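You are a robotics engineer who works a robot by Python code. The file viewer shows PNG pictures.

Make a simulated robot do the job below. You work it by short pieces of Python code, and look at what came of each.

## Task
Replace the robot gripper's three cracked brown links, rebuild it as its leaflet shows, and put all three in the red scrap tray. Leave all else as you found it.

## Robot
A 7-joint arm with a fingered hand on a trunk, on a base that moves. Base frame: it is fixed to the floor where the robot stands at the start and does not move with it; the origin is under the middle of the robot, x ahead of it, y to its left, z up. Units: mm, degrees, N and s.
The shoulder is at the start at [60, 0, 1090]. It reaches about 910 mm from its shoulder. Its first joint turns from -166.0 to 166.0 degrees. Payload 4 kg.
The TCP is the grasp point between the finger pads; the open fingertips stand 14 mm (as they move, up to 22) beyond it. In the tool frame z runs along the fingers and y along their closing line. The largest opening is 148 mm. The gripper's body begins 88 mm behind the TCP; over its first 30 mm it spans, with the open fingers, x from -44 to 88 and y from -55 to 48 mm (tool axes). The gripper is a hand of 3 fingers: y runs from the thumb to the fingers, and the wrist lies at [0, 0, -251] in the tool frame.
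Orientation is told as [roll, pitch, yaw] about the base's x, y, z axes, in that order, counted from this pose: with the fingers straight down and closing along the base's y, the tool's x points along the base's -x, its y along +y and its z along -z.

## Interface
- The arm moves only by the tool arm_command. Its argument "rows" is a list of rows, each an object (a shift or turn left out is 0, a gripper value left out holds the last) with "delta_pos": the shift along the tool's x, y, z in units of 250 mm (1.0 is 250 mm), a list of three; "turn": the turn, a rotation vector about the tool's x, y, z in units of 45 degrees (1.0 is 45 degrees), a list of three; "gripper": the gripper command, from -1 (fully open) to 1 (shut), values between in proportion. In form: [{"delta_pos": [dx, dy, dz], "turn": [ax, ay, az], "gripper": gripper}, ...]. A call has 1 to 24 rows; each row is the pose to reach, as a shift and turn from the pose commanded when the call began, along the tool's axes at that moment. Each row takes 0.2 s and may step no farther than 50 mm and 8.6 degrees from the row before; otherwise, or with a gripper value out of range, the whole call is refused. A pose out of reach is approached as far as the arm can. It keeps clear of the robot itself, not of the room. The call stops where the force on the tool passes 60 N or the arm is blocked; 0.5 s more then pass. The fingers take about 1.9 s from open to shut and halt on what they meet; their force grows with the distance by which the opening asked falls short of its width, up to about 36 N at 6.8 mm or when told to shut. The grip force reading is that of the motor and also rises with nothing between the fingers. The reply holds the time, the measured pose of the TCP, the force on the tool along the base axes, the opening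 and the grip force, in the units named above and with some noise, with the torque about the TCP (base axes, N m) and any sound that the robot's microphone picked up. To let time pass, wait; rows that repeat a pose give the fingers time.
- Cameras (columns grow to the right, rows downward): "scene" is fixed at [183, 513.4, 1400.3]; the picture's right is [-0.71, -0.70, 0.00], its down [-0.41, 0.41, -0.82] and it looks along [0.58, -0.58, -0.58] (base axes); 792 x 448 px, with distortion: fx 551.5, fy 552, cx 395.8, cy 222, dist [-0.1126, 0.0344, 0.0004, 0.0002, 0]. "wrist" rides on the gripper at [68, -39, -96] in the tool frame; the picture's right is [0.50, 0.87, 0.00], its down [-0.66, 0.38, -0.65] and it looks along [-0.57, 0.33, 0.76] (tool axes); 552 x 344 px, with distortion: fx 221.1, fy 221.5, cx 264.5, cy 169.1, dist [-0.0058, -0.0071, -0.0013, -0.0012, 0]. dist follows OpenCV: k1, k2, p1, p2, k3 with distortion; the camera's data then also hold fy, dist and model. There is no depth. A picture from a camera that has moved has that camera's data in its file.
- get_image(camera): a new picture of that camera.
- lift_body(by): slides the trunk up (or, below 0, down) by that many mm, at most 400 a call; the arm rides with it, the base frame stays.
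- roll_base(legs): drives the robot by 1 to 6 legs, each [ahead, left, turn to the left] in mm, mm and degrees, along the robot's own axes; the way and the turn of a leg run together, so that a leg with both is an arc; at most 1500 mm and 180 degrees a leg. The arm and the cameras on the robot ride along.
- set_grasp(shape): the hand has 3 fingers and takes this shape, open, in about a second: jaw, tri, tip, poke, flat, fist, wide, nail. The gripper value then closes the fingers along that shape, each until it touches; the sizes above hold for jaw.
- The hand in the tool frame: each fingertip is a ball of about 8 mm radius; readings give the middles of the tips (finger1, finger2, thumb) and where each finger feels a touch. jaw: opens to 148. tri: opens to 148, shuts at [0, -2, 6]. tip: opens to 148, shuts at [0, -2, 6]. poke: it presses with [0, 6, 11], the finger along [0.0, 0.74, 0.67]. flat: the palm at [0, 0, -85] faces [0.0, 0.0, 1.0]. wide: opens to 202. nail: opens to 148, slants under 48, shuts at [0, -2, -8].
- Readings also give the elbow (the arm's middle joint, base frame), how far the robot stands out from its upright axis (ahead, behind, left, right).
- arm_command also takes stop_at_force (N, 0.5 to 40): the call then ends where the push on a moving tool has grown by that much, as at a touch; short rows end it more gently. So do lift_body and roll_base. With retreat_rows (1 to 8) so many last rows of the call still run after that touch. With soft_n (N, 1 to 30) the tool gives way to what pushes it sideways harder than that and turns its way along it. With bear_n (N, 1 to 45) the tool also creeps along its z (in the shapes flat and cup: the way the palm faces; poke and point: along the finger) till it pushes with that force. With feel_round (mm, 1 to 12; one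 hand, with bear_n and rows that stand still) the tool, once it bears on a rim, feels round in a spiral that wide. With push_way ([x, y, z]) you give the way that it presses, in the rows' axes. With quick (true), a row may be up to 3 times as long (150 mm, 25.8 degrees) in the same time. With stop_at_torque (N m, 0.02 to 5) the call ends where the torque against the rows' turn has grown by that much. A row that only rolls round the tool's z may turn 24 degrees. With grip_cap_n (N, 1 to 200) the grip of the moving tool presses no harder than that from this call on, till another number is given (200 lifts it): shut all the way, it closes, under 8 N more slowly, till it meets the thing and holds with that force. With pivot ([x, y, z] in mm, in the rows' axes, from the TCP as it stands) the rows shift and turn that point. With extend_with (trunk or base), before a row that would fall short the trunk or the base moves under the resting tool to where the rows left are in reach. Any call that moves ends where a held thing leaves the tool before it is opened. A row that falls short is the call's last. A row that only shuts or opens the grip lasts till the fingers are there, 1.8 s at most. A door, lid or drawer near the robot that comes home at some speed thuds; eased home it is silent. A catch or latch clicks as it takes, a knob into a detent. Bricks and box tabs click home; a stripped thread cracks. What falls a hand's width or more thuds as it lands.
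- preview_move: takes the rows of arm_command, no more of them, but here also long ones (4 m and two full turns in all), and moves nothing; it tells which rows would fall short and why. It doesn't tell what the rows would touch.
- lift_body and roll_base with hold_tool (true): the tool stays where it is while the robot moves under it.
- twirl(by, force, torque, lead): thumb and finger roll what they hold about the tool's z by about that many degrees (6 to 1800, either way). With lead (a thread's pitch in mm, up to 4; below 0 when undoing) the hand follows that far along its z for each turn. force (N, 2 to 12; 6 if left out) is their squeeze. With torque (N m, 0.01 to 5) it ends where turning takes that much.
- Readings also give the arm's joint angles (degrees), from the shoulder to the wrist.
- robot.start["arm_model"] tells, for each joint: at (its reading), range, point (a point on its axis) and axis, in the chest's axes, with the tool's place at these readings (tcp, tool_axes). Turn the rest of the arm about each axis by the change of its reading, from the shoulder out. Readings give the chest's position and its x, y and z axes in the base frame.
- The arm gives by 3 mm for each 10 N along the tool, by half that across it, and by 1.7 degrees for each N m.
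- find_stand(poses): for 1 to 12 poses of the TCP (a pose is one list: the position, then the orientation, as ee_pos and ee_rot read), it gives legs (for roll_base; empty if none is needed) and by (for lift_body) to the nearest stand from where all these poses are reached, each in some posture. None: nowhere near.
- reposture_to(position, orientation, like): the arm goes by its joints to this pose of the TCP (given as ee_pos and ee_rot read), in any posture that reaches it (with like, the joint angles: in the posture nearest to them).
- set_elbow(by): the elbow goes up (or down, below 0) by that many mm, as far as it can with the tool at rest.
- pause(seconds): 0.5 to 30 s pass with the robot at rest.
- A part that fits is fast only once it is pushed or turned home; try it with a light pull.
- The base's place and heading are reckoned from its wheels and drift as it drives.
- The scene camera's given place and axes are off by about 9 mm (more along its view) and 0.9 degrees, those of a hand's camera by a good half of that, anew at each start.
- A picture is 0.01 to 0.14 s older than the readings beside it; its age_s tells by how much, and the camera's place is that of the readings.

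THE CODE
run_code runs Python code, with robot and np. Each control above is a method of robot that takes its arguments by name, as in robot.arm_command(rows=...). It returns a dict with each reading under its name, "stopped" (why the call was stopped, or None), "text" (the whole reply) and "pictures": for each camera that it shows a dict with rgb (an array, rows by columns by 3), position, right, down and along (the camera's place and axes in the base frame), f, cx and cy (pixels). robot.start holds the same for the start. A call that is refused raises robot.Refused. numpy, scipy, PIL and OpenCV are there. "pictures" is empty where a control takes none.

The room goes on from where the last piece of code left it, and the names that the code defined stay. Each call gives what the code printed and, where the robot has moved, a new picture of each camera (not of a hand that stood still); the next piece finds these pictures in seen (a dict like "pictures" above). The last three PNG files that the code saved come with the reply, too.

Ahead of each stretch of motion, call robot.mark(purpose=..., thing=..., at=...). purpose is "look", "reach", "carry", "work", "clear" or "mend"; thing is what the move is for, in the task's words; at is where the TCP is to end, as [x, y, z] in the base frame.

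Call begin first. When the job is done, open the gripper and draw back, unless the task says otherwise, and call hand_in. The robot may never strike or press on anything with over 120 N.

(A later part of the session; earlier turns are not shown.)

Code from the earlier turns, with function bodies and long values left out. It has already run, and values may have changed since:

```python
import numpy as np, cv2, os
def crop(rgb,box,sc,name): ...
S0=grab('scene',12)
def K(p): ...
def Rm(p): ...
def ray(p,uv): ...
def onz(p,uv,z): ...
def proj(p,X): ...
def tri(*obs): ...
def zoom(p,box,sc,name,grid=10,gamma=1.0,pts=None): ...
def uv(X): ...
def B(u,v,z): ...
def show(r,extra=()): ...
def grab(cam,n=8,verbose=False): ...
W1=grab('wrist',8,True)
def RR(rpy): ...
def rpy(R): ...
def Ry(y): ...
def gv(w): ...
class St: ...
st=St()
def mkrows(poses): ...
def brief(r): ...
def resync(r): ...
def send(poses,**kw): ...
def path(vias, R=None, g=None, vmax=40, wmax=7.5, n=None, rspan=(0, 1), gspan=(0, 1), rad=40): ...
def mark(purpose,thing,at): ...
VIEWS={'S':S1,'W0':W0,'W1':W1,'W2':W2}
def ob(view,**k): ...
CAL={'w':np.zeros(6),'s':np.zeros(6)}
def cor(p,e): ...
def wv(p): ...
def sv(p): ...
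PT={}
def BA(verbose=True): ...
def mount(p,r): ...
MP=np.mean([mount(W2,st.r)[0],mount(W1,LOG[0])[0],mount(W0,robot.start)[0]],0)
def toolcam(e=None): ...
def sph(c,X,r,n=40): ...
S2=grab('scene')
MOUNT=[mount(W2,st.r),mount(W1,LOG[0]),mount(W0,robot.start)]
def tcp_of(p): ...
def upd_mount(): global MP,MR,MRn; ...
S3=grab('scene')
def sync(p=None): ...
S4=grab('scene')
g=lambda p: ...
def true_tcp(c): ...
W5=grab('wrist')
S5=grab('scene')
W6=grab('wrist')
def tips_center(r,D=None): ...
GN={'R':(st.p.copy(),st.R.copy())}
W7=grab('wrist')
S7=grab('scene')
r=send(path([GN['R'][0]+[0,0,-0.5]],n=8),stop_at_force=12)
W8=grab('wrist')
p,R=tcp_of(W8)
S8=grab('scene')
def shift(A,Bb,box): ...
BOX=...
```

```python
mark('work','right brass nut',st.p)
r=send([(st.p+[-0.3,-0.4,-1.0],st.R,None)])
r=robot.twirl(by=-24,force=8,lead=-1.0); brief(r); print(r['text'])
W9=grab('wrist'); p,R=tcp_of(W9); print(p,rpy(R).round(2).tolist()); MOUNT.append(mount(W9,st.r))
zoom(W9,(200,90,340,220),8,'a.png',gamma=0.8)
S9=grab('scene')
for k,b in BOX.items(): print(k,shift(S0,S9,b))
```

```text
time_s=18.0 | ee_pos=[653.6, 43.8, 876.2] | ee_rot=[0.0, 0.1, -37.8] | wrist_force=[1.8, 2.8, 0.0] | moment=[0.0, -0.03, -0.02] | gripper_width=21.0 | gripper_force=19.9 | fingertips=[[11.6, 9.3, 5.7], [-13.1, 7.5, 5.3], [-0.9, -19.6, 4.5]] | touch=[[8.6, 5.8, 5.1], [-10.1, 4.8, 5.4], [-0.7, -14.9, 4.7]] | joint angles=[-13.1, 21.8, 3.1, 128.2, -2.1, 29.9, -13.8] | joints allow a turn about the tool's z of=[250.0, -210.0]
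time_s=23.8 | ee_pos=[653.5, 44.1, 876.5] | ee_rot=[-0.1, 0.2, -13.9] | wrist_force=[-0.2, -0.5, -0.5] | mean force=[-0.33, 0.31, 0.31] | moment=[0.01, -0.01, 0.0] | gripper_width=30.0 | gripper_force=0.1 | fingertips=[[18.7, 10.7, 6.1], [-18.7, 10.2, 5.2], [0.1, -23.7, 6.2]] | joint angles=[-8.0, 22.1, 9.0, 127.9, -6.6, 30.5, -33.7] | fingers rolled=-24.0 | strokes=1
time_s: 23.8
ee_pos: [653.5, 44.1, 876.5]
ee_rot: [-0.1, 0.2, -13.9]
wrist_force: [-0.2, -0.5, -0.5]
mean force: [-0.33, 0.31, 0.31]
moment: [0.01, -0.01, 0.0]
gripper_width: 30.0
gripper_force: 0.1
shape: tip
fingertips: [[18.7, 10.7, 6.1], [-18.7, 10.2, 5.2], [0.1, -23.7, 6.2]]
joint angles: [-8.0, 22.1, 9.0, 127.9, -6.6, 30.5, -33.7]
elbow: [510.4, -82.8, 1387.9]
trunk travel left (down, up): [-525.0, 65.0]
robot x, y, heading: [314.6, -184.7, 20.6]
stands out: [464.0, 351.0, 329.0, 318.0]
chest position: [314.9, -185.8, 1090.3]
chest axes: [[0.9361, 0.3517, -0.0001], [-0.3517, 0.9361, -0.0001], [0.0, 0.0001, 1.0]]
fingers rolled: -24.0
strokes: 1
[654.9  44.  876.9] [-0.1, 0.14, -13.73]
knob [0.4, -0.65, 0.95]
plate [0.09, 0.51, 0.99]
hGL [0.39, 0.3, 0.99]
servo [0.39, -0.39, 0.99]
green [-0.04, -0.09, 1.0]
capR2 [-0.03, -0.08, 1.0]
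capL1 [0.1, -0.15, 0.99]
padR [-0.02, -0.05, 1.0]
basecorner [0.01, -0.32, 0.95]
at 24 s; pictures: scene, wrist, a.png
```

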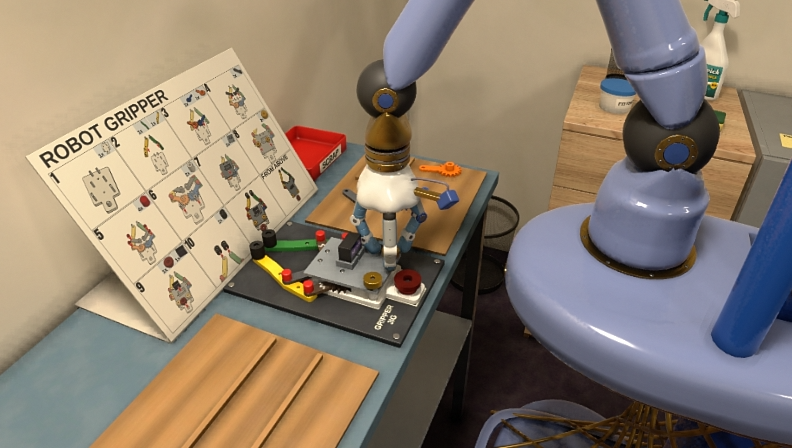

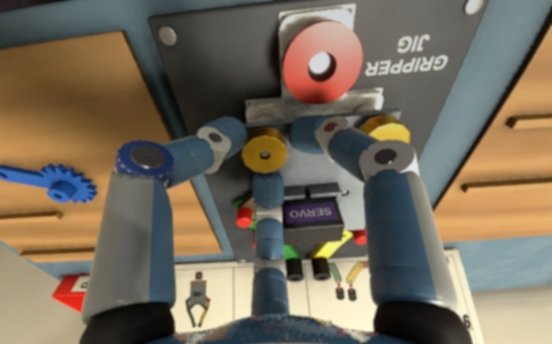

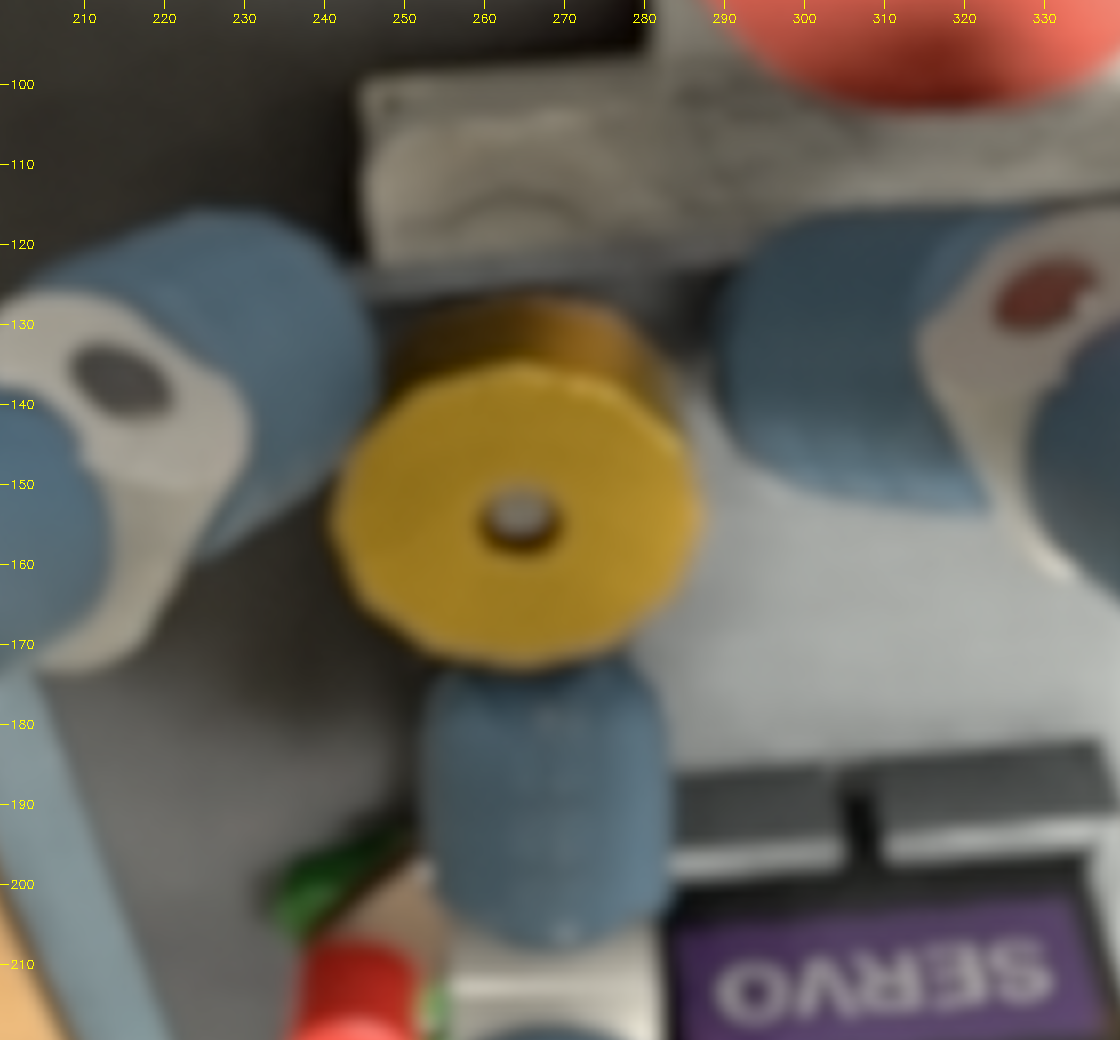

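```python
c=CAL['cams']['W2']
for px in [(272.7,160.4),(272.7,176.8),(317.5,160.4),(315,176.8)]: print(uv(onz(c,px,892.8)))
for px in [(268,142.3),(317.3,142.3),(268.3,163.7)]: print('collar',uv(onz(c,px,866.4)))
for px in [(362.5,82.5),(254.7,184.4)]: print('plate',uv(onz(c,px,858.4)))
cs=CAL['cams']['S']
for px,z in [((275,337.5),829),((320,353.3),829),((183,446),829),((253,446),829),((296.5,126),860),((346,135),860),((311,169),860)]: print(px,uv(onz(cs,px,z)))
c1=CAL['cams']['W1']
print('tray',[uv(tri((cs,a),(c1,b))[0]) for a,b in [((310.5,169),(181,188))]])
# nut polygon phase before/after the twirl
def nutphase(W,cpx,zt):
    t=toolcam(); X=onz(t,cpx,zt); ang=np.radians(np.arange(0,360,2.)); rs=np.arange(10.5,14.5,0.05); rr=[]
    img=np.asarray(W['rgb']).astype(np.float32); f=img[...,0]-img[...,2]
    for a in ang:
        P=proj(t,X+np.outer(rs,[np.cos(a),np.sin(a),0])).astype(np.float32); v=cv2.remap(f,P[None,:,0],P[None,:,1],cv2.INTER_CUBIC)[0]
        g=np.clip(-np.gradient(v),0,None)**2; rr.append((g*rs).sum()/g.sum())
    rr=np.array(rr); rr2=rr-np.convolve(np.r_[rr[-7:],rr,rr[:7]],np.ones(15)/15,'valid'); rr2=np.clip(rr2,-.25,.25)
    z=(rr2*np.exp(12j*ang)).mean(); return X,np.median(rr),abs(z),np.degrees(np.angle(z))/12
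print(nutphase(W5,(264.2,154.8),4),nutphase(W9,(264.5,154.5),4))
zoom(W1,(100,140,220,250),8,'a.png'); zoom(S0,(275,115,360,190),12,'b.png')
```

```text
[ 667.  -197.8  892.8]
[ 686.4 -197.5  892.8]
[ 667.6 -158.7  892.8]
[ 687.1 -158.1  892.8]
collar [ 665.9 -201.3  866.4]
collar [ 666.6 -154.   866.4]
collar [ 692.4 -200.9  866.4]
plate [ 613.1 -122.7  858.4]
plate [ 730.  -216.5  858.4]
(275, 337.5) [717.4 -19.1 829. ]
(320, 353.3) [647.9 -17.5 829. ]
(183, 446) [728.9 163.8 829. ]
(253, 446) [655.  132.2 829. ]
(296.5, 126) [ 978.1 -537.8  860. ]
(346, 135) [ 858.5 -537.2  860. ]
(311, 169) [ 859.1 -386.6  860. ]
tray [array([ 867.8, -398.8,  851.4])]
(array([-0.3,  0. ,  4. ]), np.float64(13.271275166982612), np.float64(0.045137256703889364), np.float64(1.5240243960160422)) (array([0. , 0.1, 4. ]), np.float64(13.205846560805266), np.float64(0.04381567431346342), np.float64(-0.9284400656791226))
at 24 s; pictures: a.png, b.png
```

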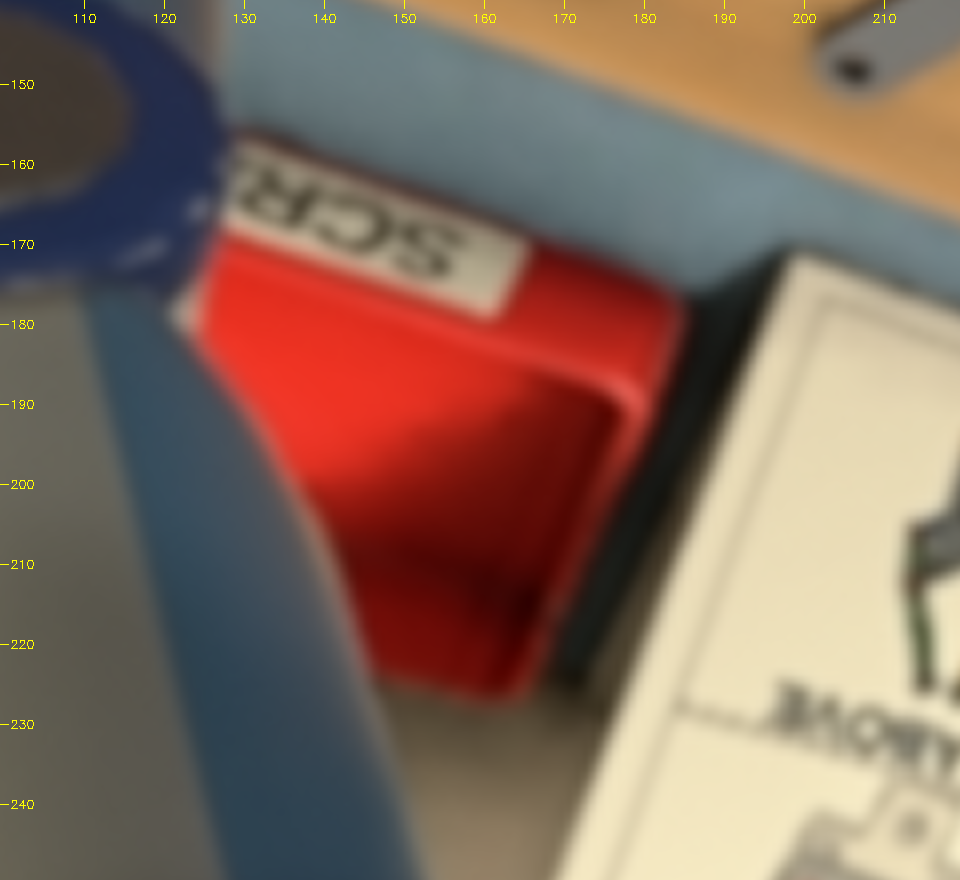

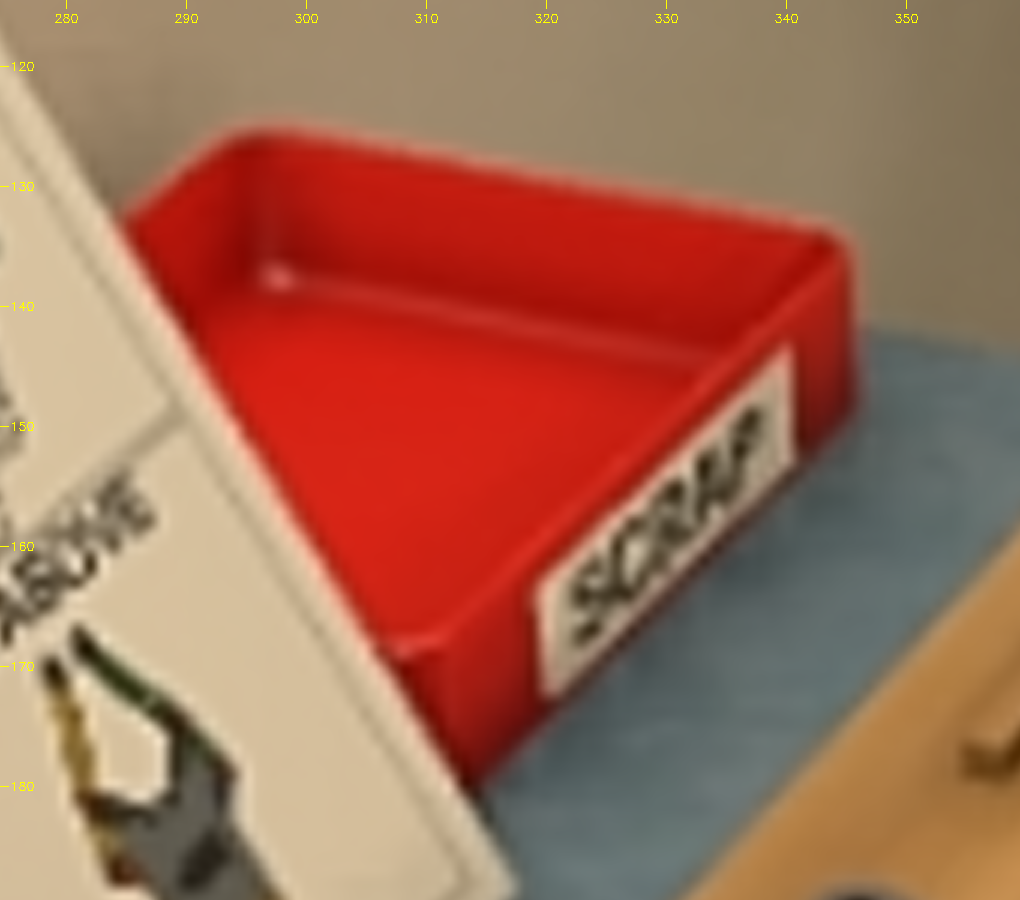

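```python
JY=21.3
st.R=Ry(-13.8); st.p=np.array([654.3,44.0,876.6]); st.g=gv(30)
ps=B(676.7,-184.5,892)
mark('reach','servo',ps)
r=send(path([st.p+[0,0,52],ps+[0,0,36],ps+[0,0,10]],R=Ry(JY),g=gv(46),n=12,rspan=(0.25,0.8),gspan=(0.25,0.6),rad=16))
W10=grab('wrist'); p,R=tcp_of(W10); print(p,rpy(R).round(2).tolist(),ps); MOUNT.append(mount(W10,st.r))
zoom(W10,(180,60,380,240),7,'a.png',gamma=0.8)
```

```text
time_s=26.5 | ee_pos=[697.0, 81.2, 902.4] | ee_rot=[0.1, -0.1, 21.1] | wrist_force=[-1.1, -0.4, -0.2] | moment=[0.04, -0.02, -0.01] | gripper_width=44.8 | gripper_force=0.1 | fingertips=[[26.6, 15.2, 6.1], [-27.0, 14.9, 5.5], [0.4, -31.3, 6.2]] | joint angles=[-3.0, 25.7, 16.2, 115.8, -10.8, 39.8, -64.5] | joints allow a turn about the tool's z of=[300.0, -150.0]
[695.8  80.9 902.3] [0.08, 0.03, 21.09] [696.5  82.4 892. ]
at 27 s; pictures: scene, wrist, a.png
```

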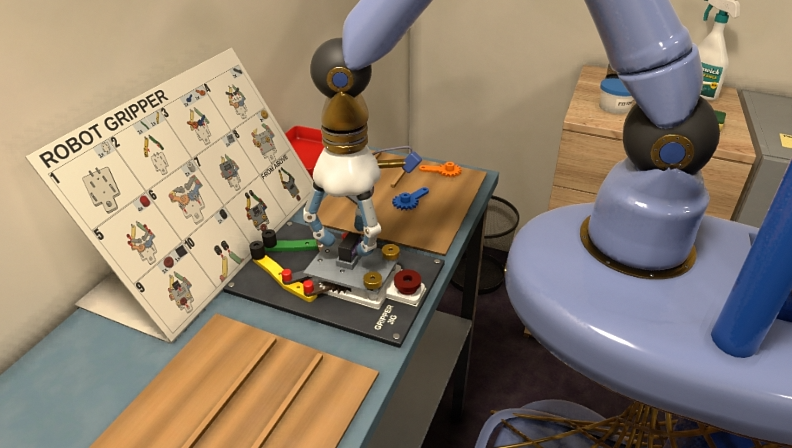

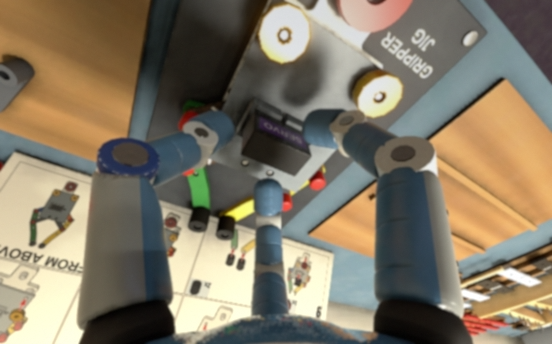

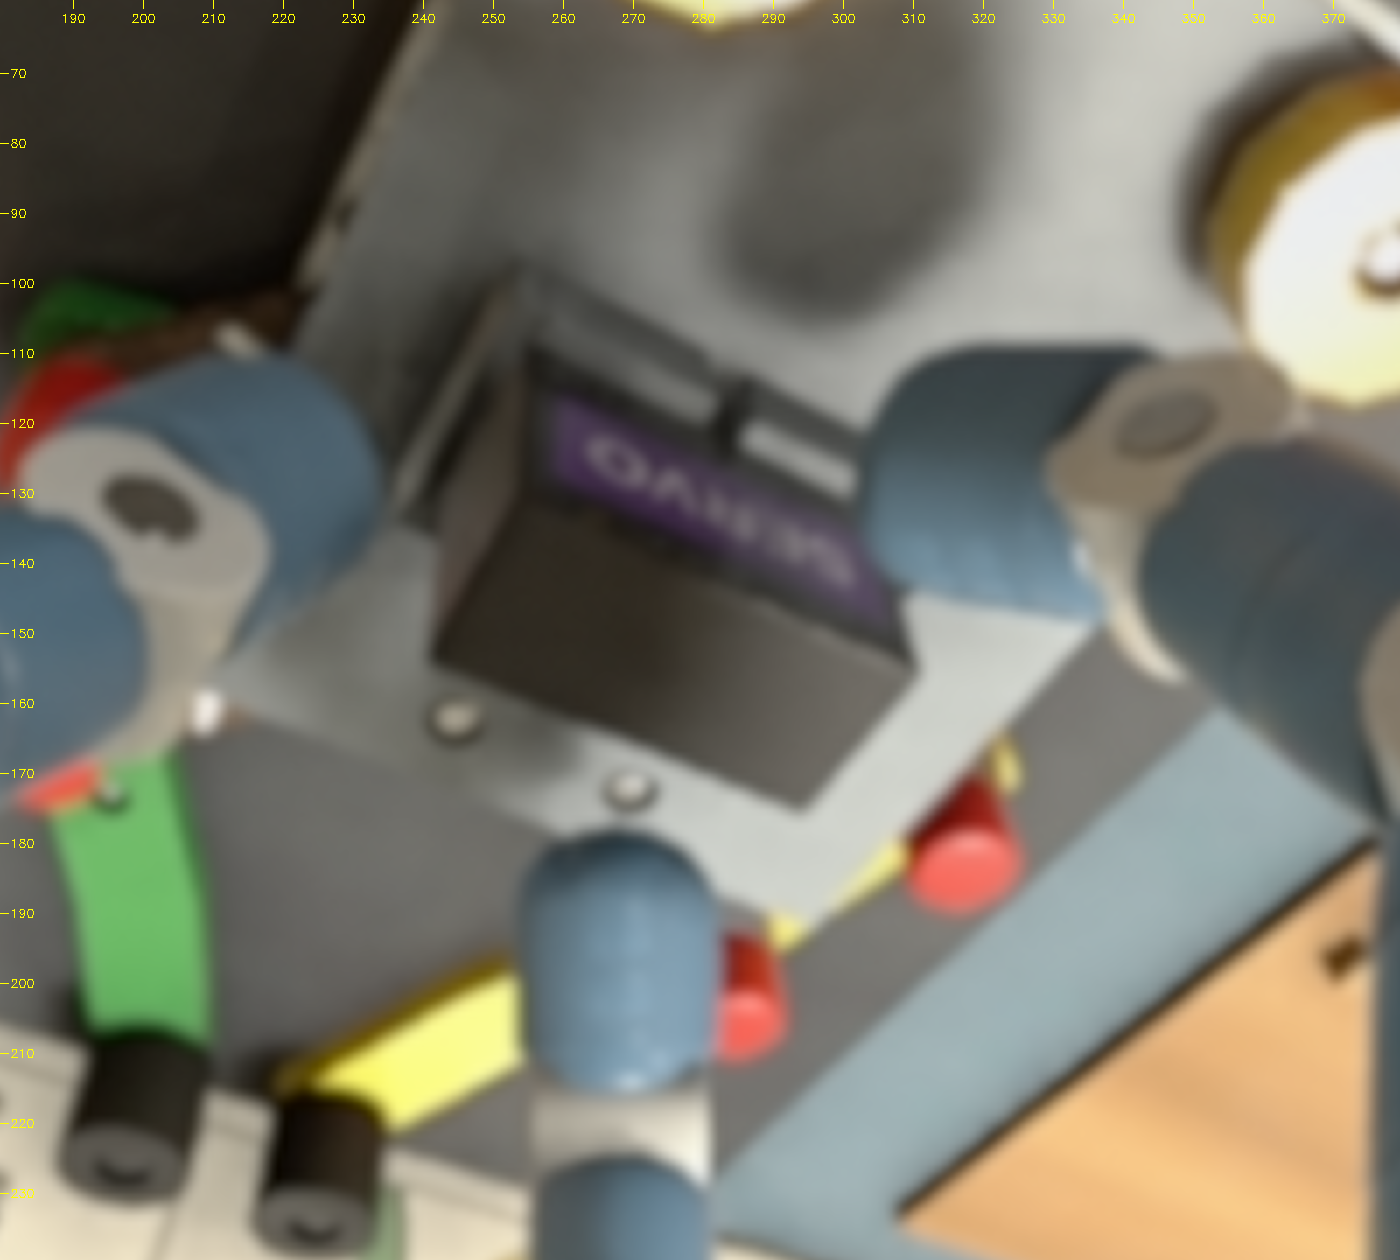

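```python
upd_mount(); t=toolcam(); print(MP)
cs_=np.array([onz(t,px,8.5) for px in [(253.7,130.5),(310.5,155.7),(294,175.3),(241.3,154)]]); print(cs_,cs_.mean(0))
c=cs_.mean(0); d=st.R@np.array([c[0],c[1]-6.5,0]); print(d)
ps=st.p+d+[0,0,-10]
r=send(path([ps],n=3,g=gv(40))+[(ps,st.R,1.0)]*2,grip_cap_n=10)
W11=grab('wrist'); MOUNT.append(mount(W11,st.r)); print(tcp_of(W11)[0])
zoom(W11,(180,60,380,240),7,'a.png',gamma=0.8)
```

```text
[ 67.4 -38.9 -97.8]
[[  8.7 -11.7   8.5]
 [ 10.1  26.7   8.5]
 [ -8.3  27.3   8.5]
 [ -9.5 -10.6   8.5]] [0.2 7.9 8.5]
[-0.7  1.2  0. ]
time_s=28.7 | ee_pos=[695.9, 83.3, 891.4] | ee_rot=[0.1, -0.1, 21.1] | wrist_force=[0.0, 0.0, -1.1] | mean force=[-0.18, -0.49, -0.68] | moment=[0.0, 0.02, -0.01] | gripper_width=25.1 | gripper_force=6.9 | fingertips=[[16.8, 8.6, 4.3], [-15.7, 8.9, 4.9], [-1.2, -21.1, 4.7]] | touch=[[10.8, 8.7, 5.2], [-9.8, 8.1, 5.1], [-0.1, -15.1, 5.9]] | joint angles=[-3.6, 27.1, 15.8, 115.9, -11.5, 38.4, -63.7] | joints allow a turn about the tool's z of=[300.0, -150.0]
[696.3  82.9 891.7]
at 29 s; pictures: scene, wrist, a.png
```

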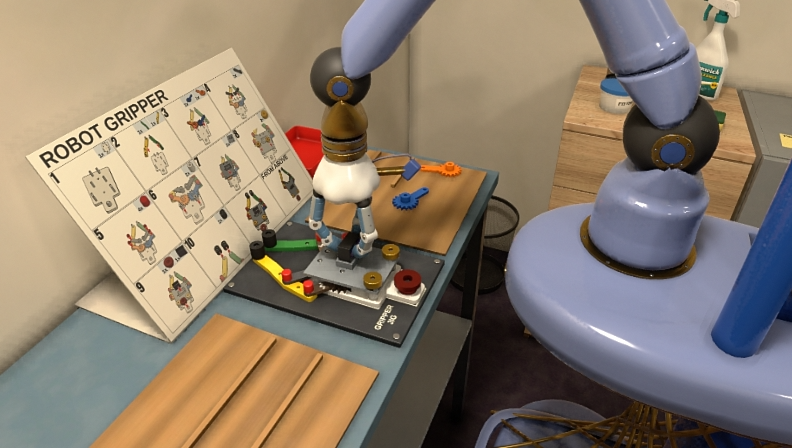

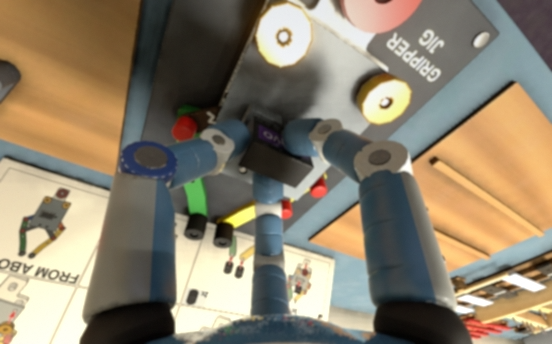

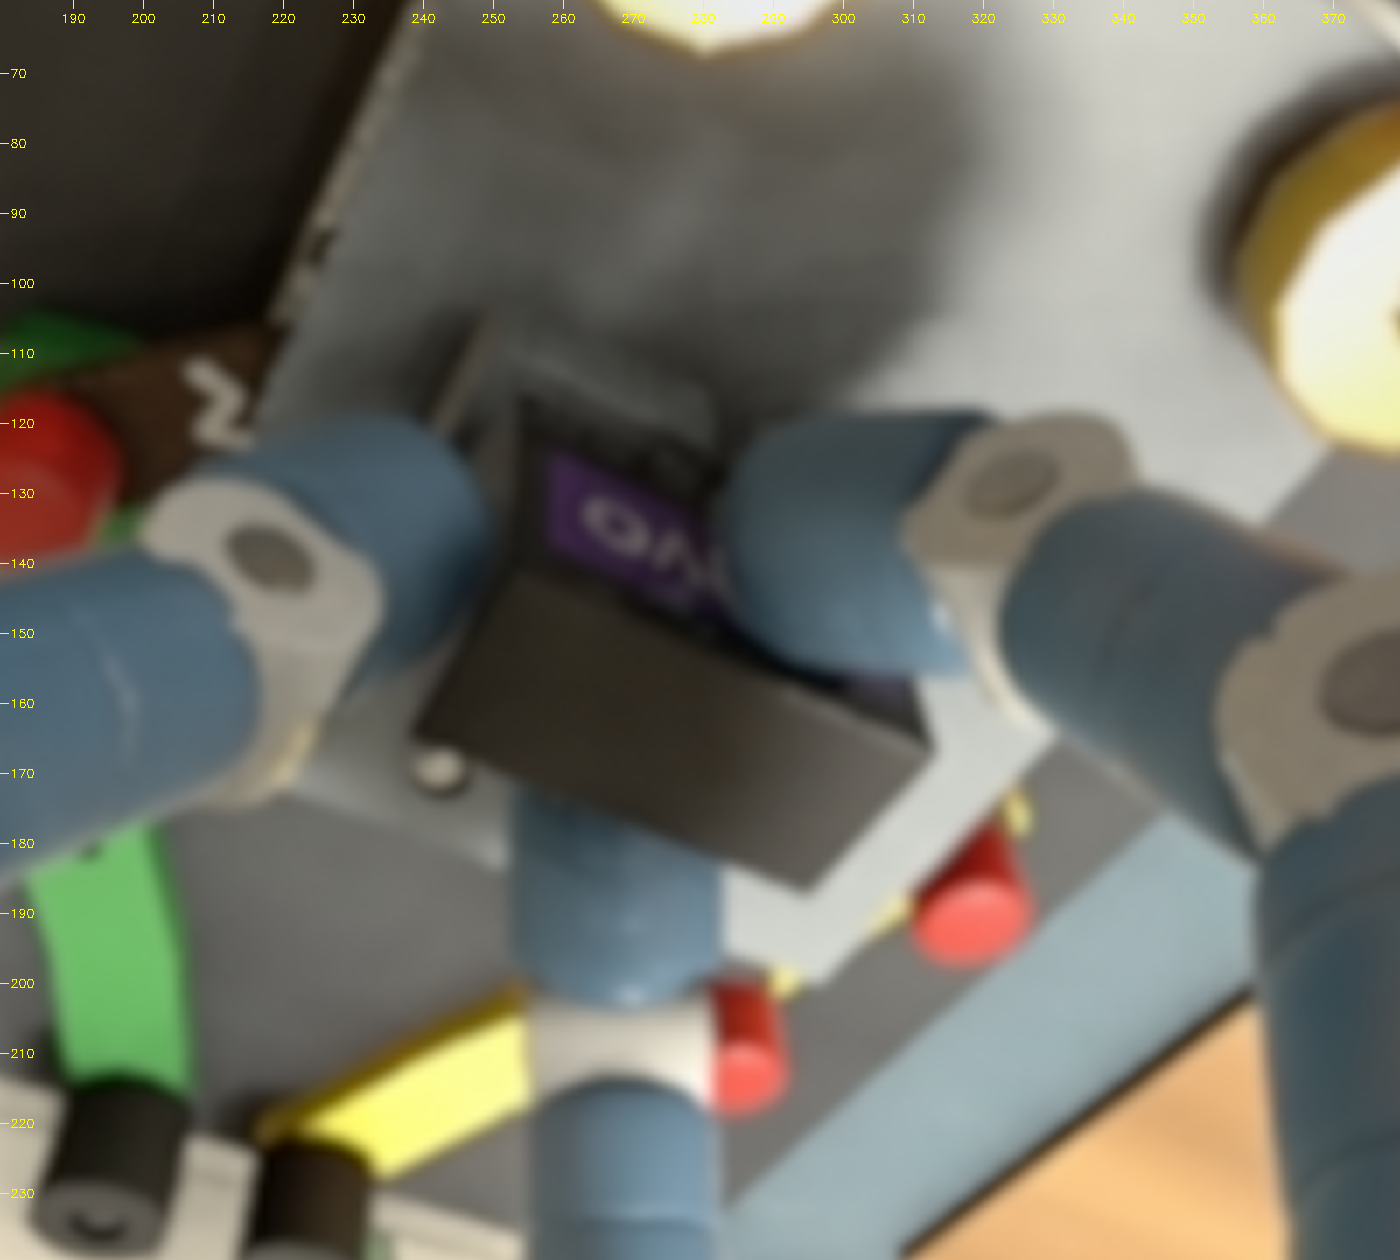

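```python
zoom(W10,(240,0,500,130),6,'a.png',gamma=1.3)
zoom(W5,(130,10,430,130),5,'b.png')
for W,tc,px in [(W6,(0.9,-2.6),(265.1,155.7)),(W7,(0.5,-1.1),(267.7,155.7)),(W8,(0.1,-2.9),(263.9,155.2))]:
    print(onz(toolcam(),px,4),onz(toolcam(),px,0.3),tc)
print(np.array([onz(toolcam(),px,-1.5) for px in [(254,141.5),(313,167),(294.7,187.3),(238.6,164.7)]]))
```

```text
[-0.5  0.8  4. ] [ 1.9 -0.7  0.3] (0.9, -2.6)
[0.2 2.1 4. ] [2.7 0.6 0.3] (0.5, -1.1)
[-0.6  0.   4. ] [ 1.9 -1.4  0.3] (0.1, -2.9)
[[  8.4 -11.1  -1.5]
 [  9.6  26.9  -1.5]
 [ -9.4  27.3  -1.5]
 [ -9.9 -11.3  -1.5]]
at 29 s; pictures: a.png, b.png
```

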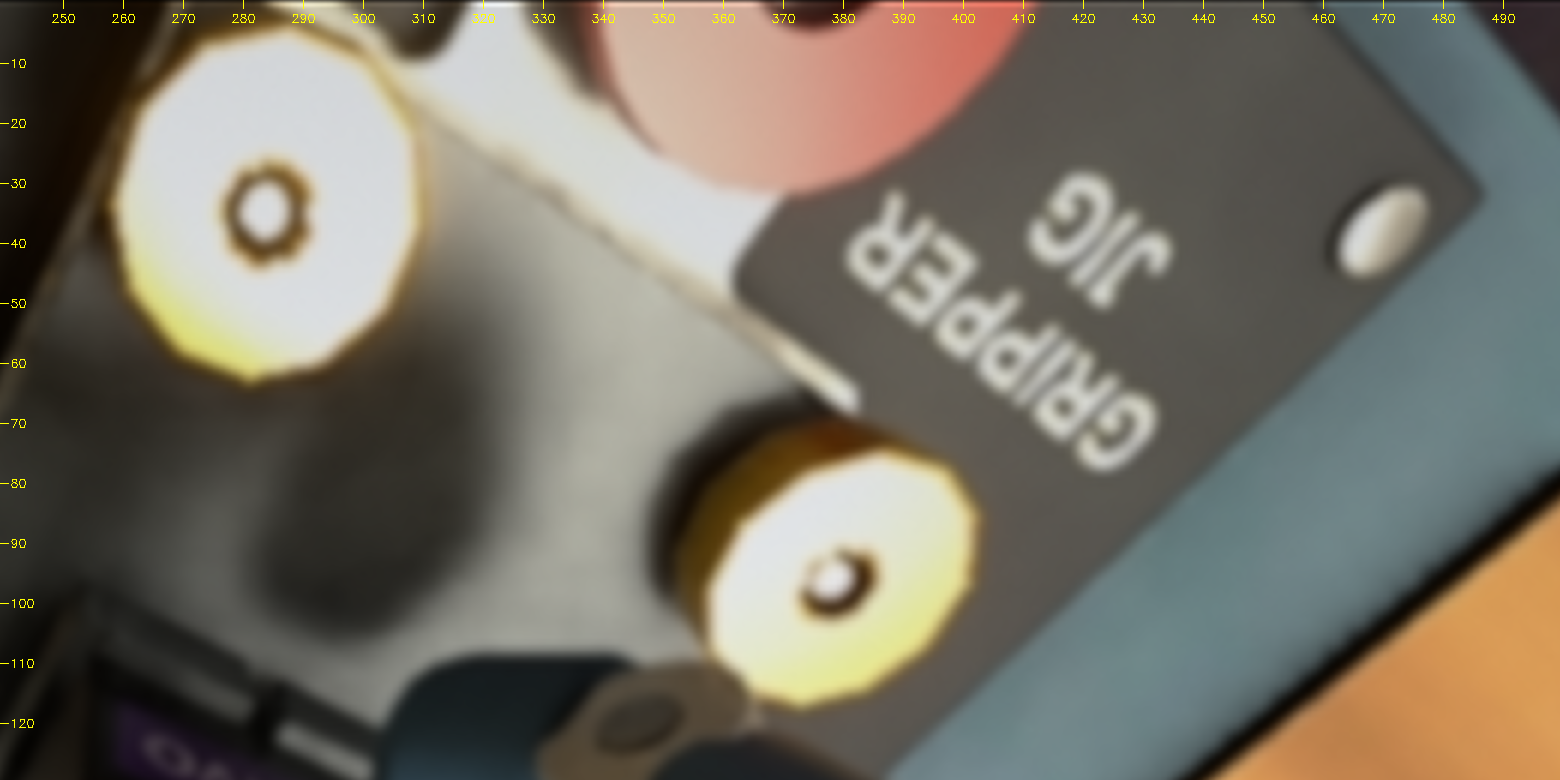

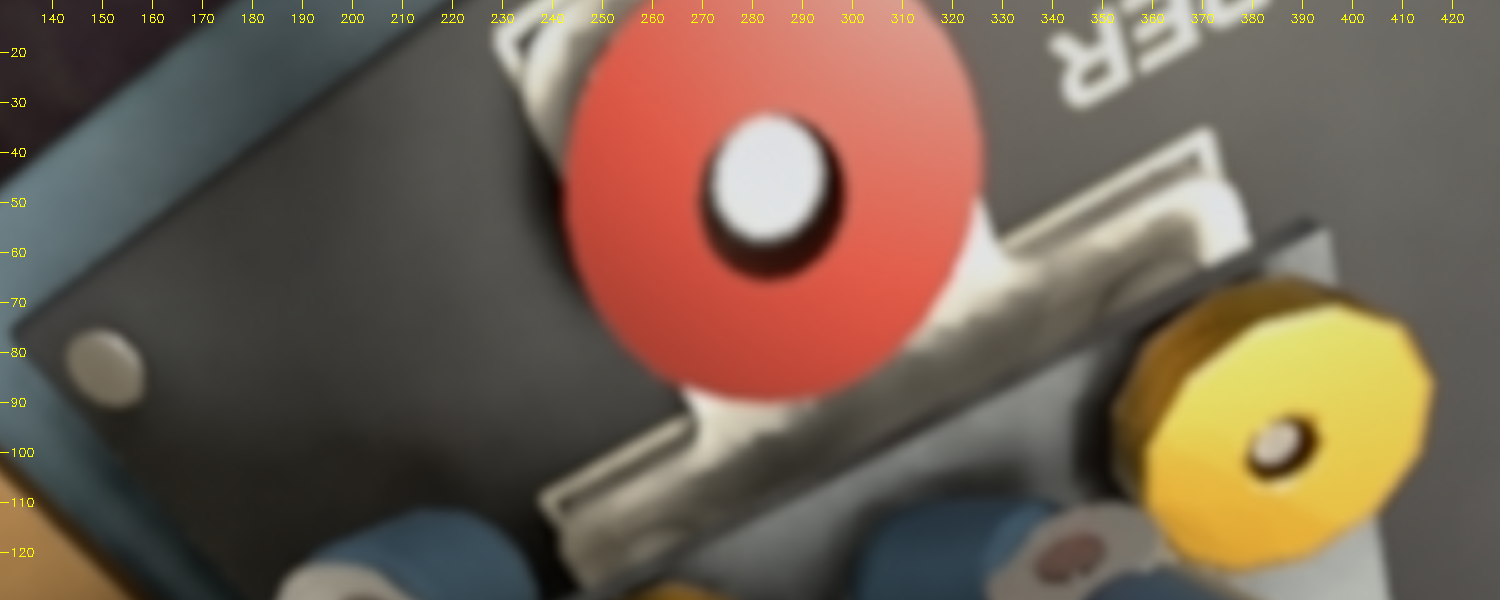

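```python
SERVO_HOME=(st.p.copy(),st.R.copy())
pk=B(600,-350,855.2); mark('carry','servo',pk)
r=send(path([st.p+[0,0,16]],n=4),stop_at_force=6)
W12=grab('wrist'); MOUNT.append(mount(W12,st.r))
print(np.round(tcp_of(W12)[0],1))
if not r['stopped']:
    r=send(path([st.p+[0,0,26],pk+[0,0,75],pk+[0,0,6]],n=11,rad=30))
    r=send(path([pk+[0,0,-3]],n=4),stop_at_force=2.5)
W13=grab('wrist'); MOUNT.append(mount(W13,st.r)); print(np.round(tcp_of(W13)[0],1))
zoom(W12,(180,60,380,240),7,'a.png',gamma=0.7); zoom(W13,(180,60,380,240),7,'b.png',gamma=0.7)
```

```text
time_s=30.0 | ee_pos=[697.3, 83.8, 907.8] | ee_rot=[0.1, -0.1, 21.1] | wrist_force=[0.5, 0.6, -1.0] | moment=[0.04, 0.01, 0.02] | gripper_width=24.4 | gripper_force=10.5 | fingertips=[[16.5, 10.3, 6.0], [-14.9, 8.6, 5.1], [0.3, -20.5, 5.0]] | touch=[[10.6, 9.7, 6.0], [-9.2, 8.6, 5.8], [-0.6, -14.2, 4.8]] | joint angles=[-3.0, 25.2, 16.5, 115.3, -10.6, 40.8, -64.5] | joints allow a turn about the tool's z of=[300.0, -150.0]
[697.5  84.3 907.6]
time_s=32.7 | ee_pos=[689.4, -101.6, 860.8] | ee_rot=[0.1, -0.1, 21.1] | wrist_force=[-1.1, -0.8, -0.9] | moment=[0.01, 0.02, -0.05] | gripper_width=24.5 | gripper_force=6.7 | fingertips=[[16.6, 10.2, 4.9], [-14.8, 8.8, 6.1], [0.0, -19.8, 5.0]] | touch=[[10.1, 9.9, 6.4], [-9.7, 10.3, 6.7], [-0.4, -12.6, 4.9]] | joint angles=[18.5, 21.3, 10.3, 134.1, -8.6, 25.1, -91.6] | joints allow a turn about the tool's z of=[330.0, -130.0]
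stopped=stopped in row 4: the force on the tool changed by as much as was asked; the commanded pose now lies on the row's line, as far along as the tool got | time_s=34.1 | ee_pos=[688.2, -100.1, 855.2] | ee_rot=[0.1, -0.1, 21.1] | wrist_force=[-0.2, -0.3, 1.0] | moment=[0.02, 0.02, 0.02] | gripper_width=25.1 | gripper_force=8.3 | fingertips=[[16.6, 10.2, 4.9], [-15.1, 10.5, 4.4], [0.0, -19.8, 5.0]] | touch=[[9.3, 10.2, 4.9], [-9.7, 10.2, 5.0], [-0.4, -12.8, 4.5]] | joint angles=[18.0, 22.4, 9.9, 134.3, -9.1, 23.8, -90.9] | joints allow a turn about the tool's z of=[330.0, -130.0] | stopped in row 4=the force on the tool changed by as much as was asked; the commanded pose now lies on the row's line, as far along as the tool got
[ 689.2 -100.6  854.2]
at 34 s; pictures: scene, wrist, a.png, b.png
```

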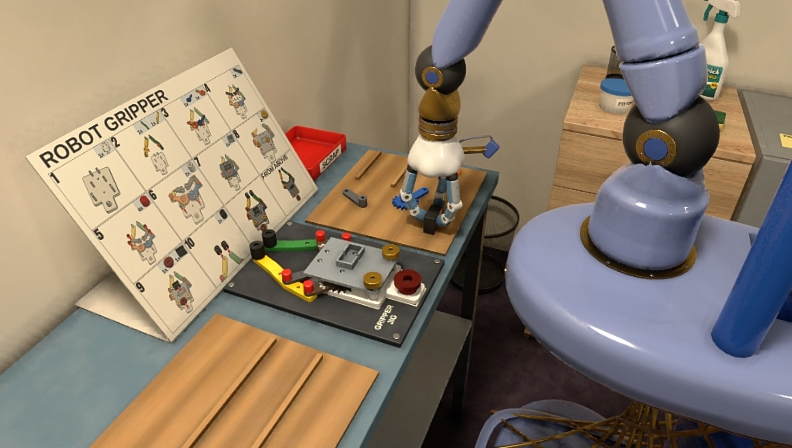

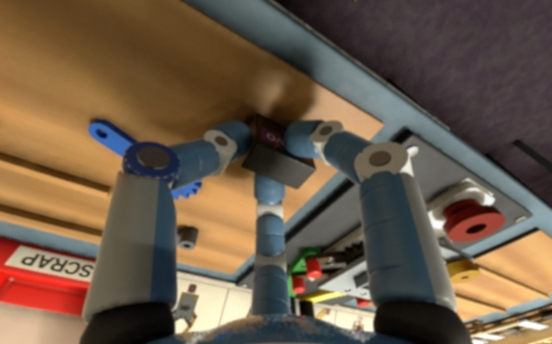

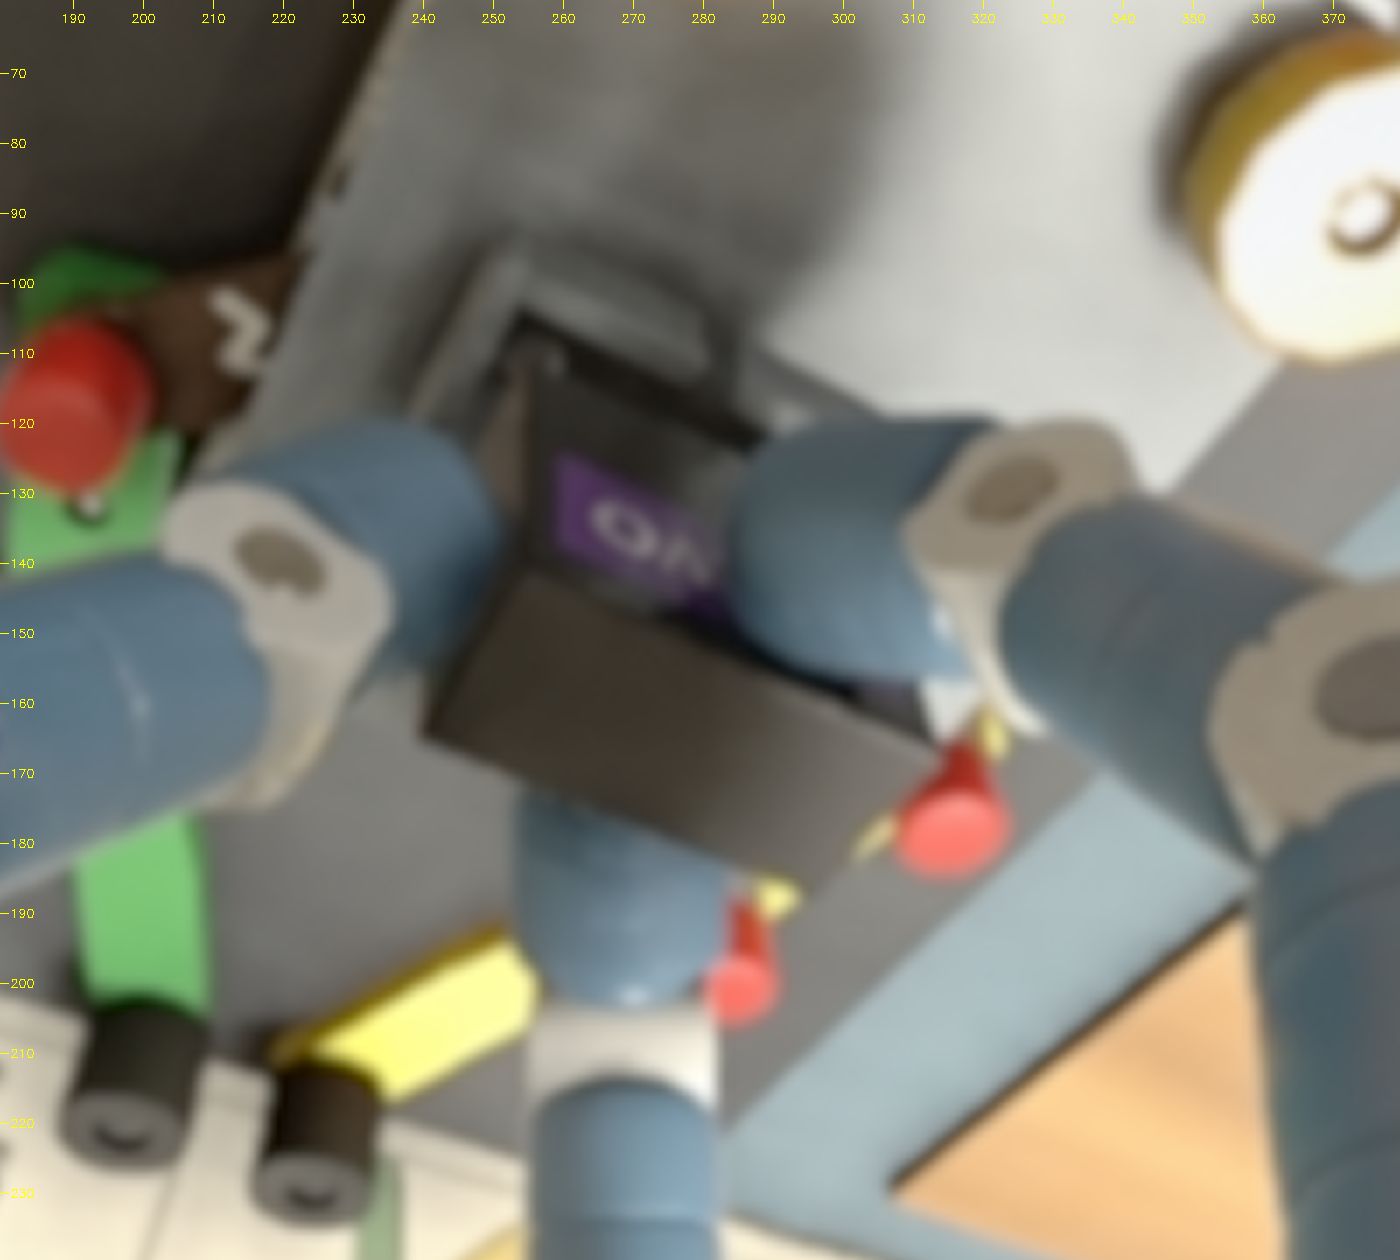

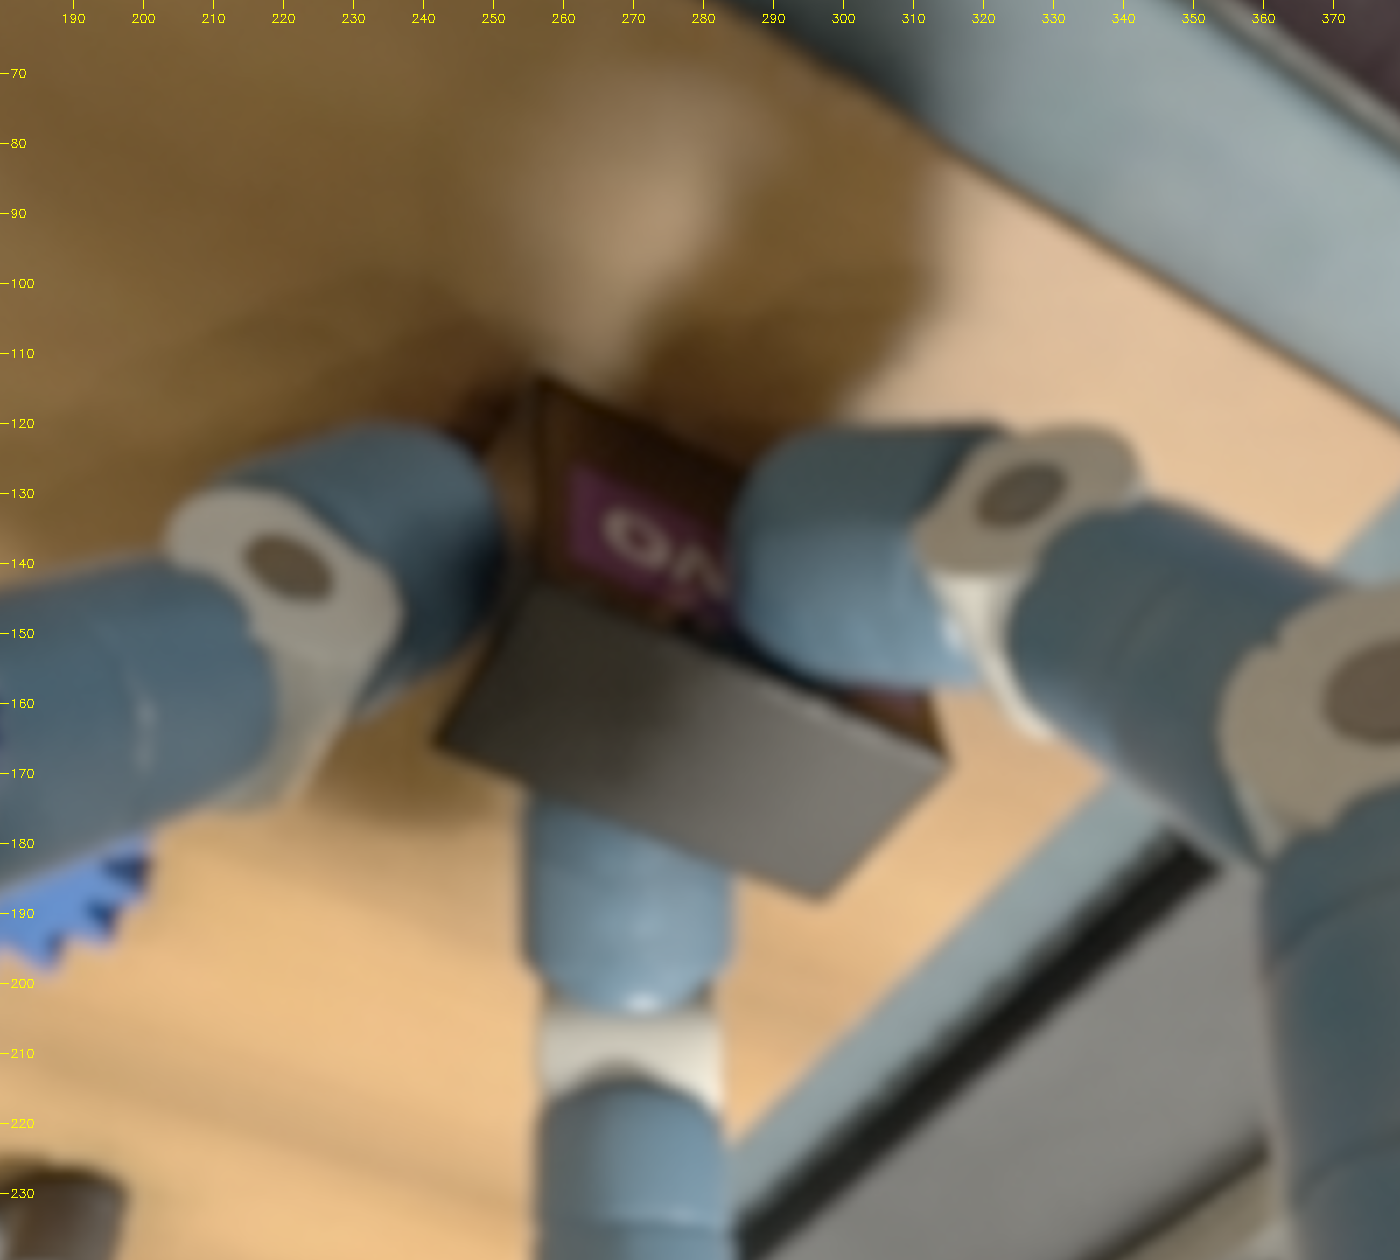

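```python
SERVO_PARK=(st.p.copy(),st.R.copy())
VIEWS['W5']=W5; VIEWS['W10']=W10
ob('W5',scr_nr=(150.7,83.3),knob=(284,48.9),nutL=(385.9,98.9),nutR=(264.2,154.8),capR2=(311.5,239.9),grey=(200.2,257.4),padR=(364.3,264.7),scr_fr=(307.3,258))
ob('W10',scr_nl=(470,38.1),nutR=(284,35.2),nutL=(379.3,96.5),hR=(244.5,162.2),hL=(269.6,172.2),capL1=(317.2,184),padR=(197.5,226),padL=(224.5,234.5),bL_fr=(307.7,233.3))
BA(2); print(PT['nutR'],PT['hR'])
for px,z in [((265.1,155.7),4)]: print(onz(toolcam(),px,z),toolcam()['position'])
for v in ('W3','W4','W5','W10'): print(v,true_tcp(CAL['cams'][v])[0])
```

```text
w [0.38, -0.24, -0.26, -2.19, -0.03, -0.38] [0.08, 0.14, 0.17, 0.76, 2.31, 2.65] s [0.65, -0.71, -0.66, -4.95, -1.9, 27.62]
W0 [-0.05, 0.06, -0.63, 7.31, -4.02, -0.17]
W1 [0.06, -0.02, 0.02, 0.09, -0.0, -0.15]
W2 [-0.03, 0.05, -0.04, -0.26, 0.09, 0.32]
W3 [0.05, -0.02, -0.04, -0.51, -0.11, 0.9]
W4 [-0.02, -0.12, 0.25, 0.5, -0.36, -0.74]
W5 [0.02, 0.11, 0.04, -0.11, 0.24, -0.47]
W10 [0.02, -0.05, -0.13, 0.28, 0.12, 0.48]
S rms 0.21 [('bR_fl', [-1.0, -0.4])]
W0 rms 0.27 []
W1 rms 0.32 [('padL', [0.7, 1.0])]
W2 rms 0.28 [('grey', [-0.8, -0.0]), ('bL_fr', [-0.4, -0.9])]
W3 rms 0.17 []
W4 rms 0.30 []
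W5 rms 0.21 []
W10 rms 0.53 [('nutR', [0.8, 0.1]), ('nutL', [0.0, 1.3])]
[654.6  43.9 872.3] [734.9  99.7 858.7]
[-1.4 -0.5  4. ] [ 66.6 -40.9 -98. ]
W3 [650.2  43.2 883.9]
W4 [651.8  44.6 886.4]
W5 [654.9  45.7 875.7]
W10 [696.5  81.2 902.6]
at 34 s; pictures: none, as the robot has not moved
```

```python
mark('clear','servo',st.p+[0,0,35])
r=send([(st.p,st.R,gv(40))]); 
pn=np.array([654.0,43.9,877.3])
mark('reach','right brass nut',pn)
r=send(path([st.p+[0,0,58],pn+[0,0,40],pn],R=Ry(-60),g=gv(36),n=20,rspan=(0.15,0.9),rad=28))
W14=grab('wrist'); MOUNT.append(mount(W14,st.r)); print(np.round(tcp_of(W14)[0],1))
zoom(W14,(200,90,340,220),8,'a.png',gamma=0.8)
S14=grab('scene'); zoom(S14,(300,170,460,310),8,'b.png',gamma=0.8)
```

```text
time_s=35.4 | ee_pos=[688.1, -99.9, 854.9] | ee_rot=[0.1, -0.1, 21.1] | wrist_force=[0.2, 0.1, 0.2] | mean force=[0.13, -0.14, 0.45] | moment=[0.0, 0.0, -0.02] | gripper_width=41.4 | gripper_force=0.1 | fingertips=[[23.7, 13.6, 6.3], [-23.9, 14.2, 4.2], [0.5, -26.7, 5.1]] | joint angles=[17.9, 22.5, 9.9, 134.3, -9.1, 23.7, -90.9] | joints allow a turn about the tool's z of=[330.0, -130.0]
time_s=39.7 | ee_pos=[654.1, 45.9, 877.0] | ee_rot=[-0.2, 0.2, -59.9] | wrist_force=[-0.3, 0.1, 0.2] | moment=[-0.01, 0.02, 0.0] | gripper_width=35.3 | gripper_force=0.0 | fingertips=[[21.9, 13.4, 5.1], [-22.1, 12.8, 5.5], [0.4, -26.0, 6.3]] | joint angles=[-13.4, 21.8, 2.9, 127.8, -1.8, 30.6, 8.1] | joints allow a turn about the tool's z of=[220.0, -240.0]
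[655.1  46.4 877.5]
at 40 s; pictures: scene, wrist, a.png, b.png
```

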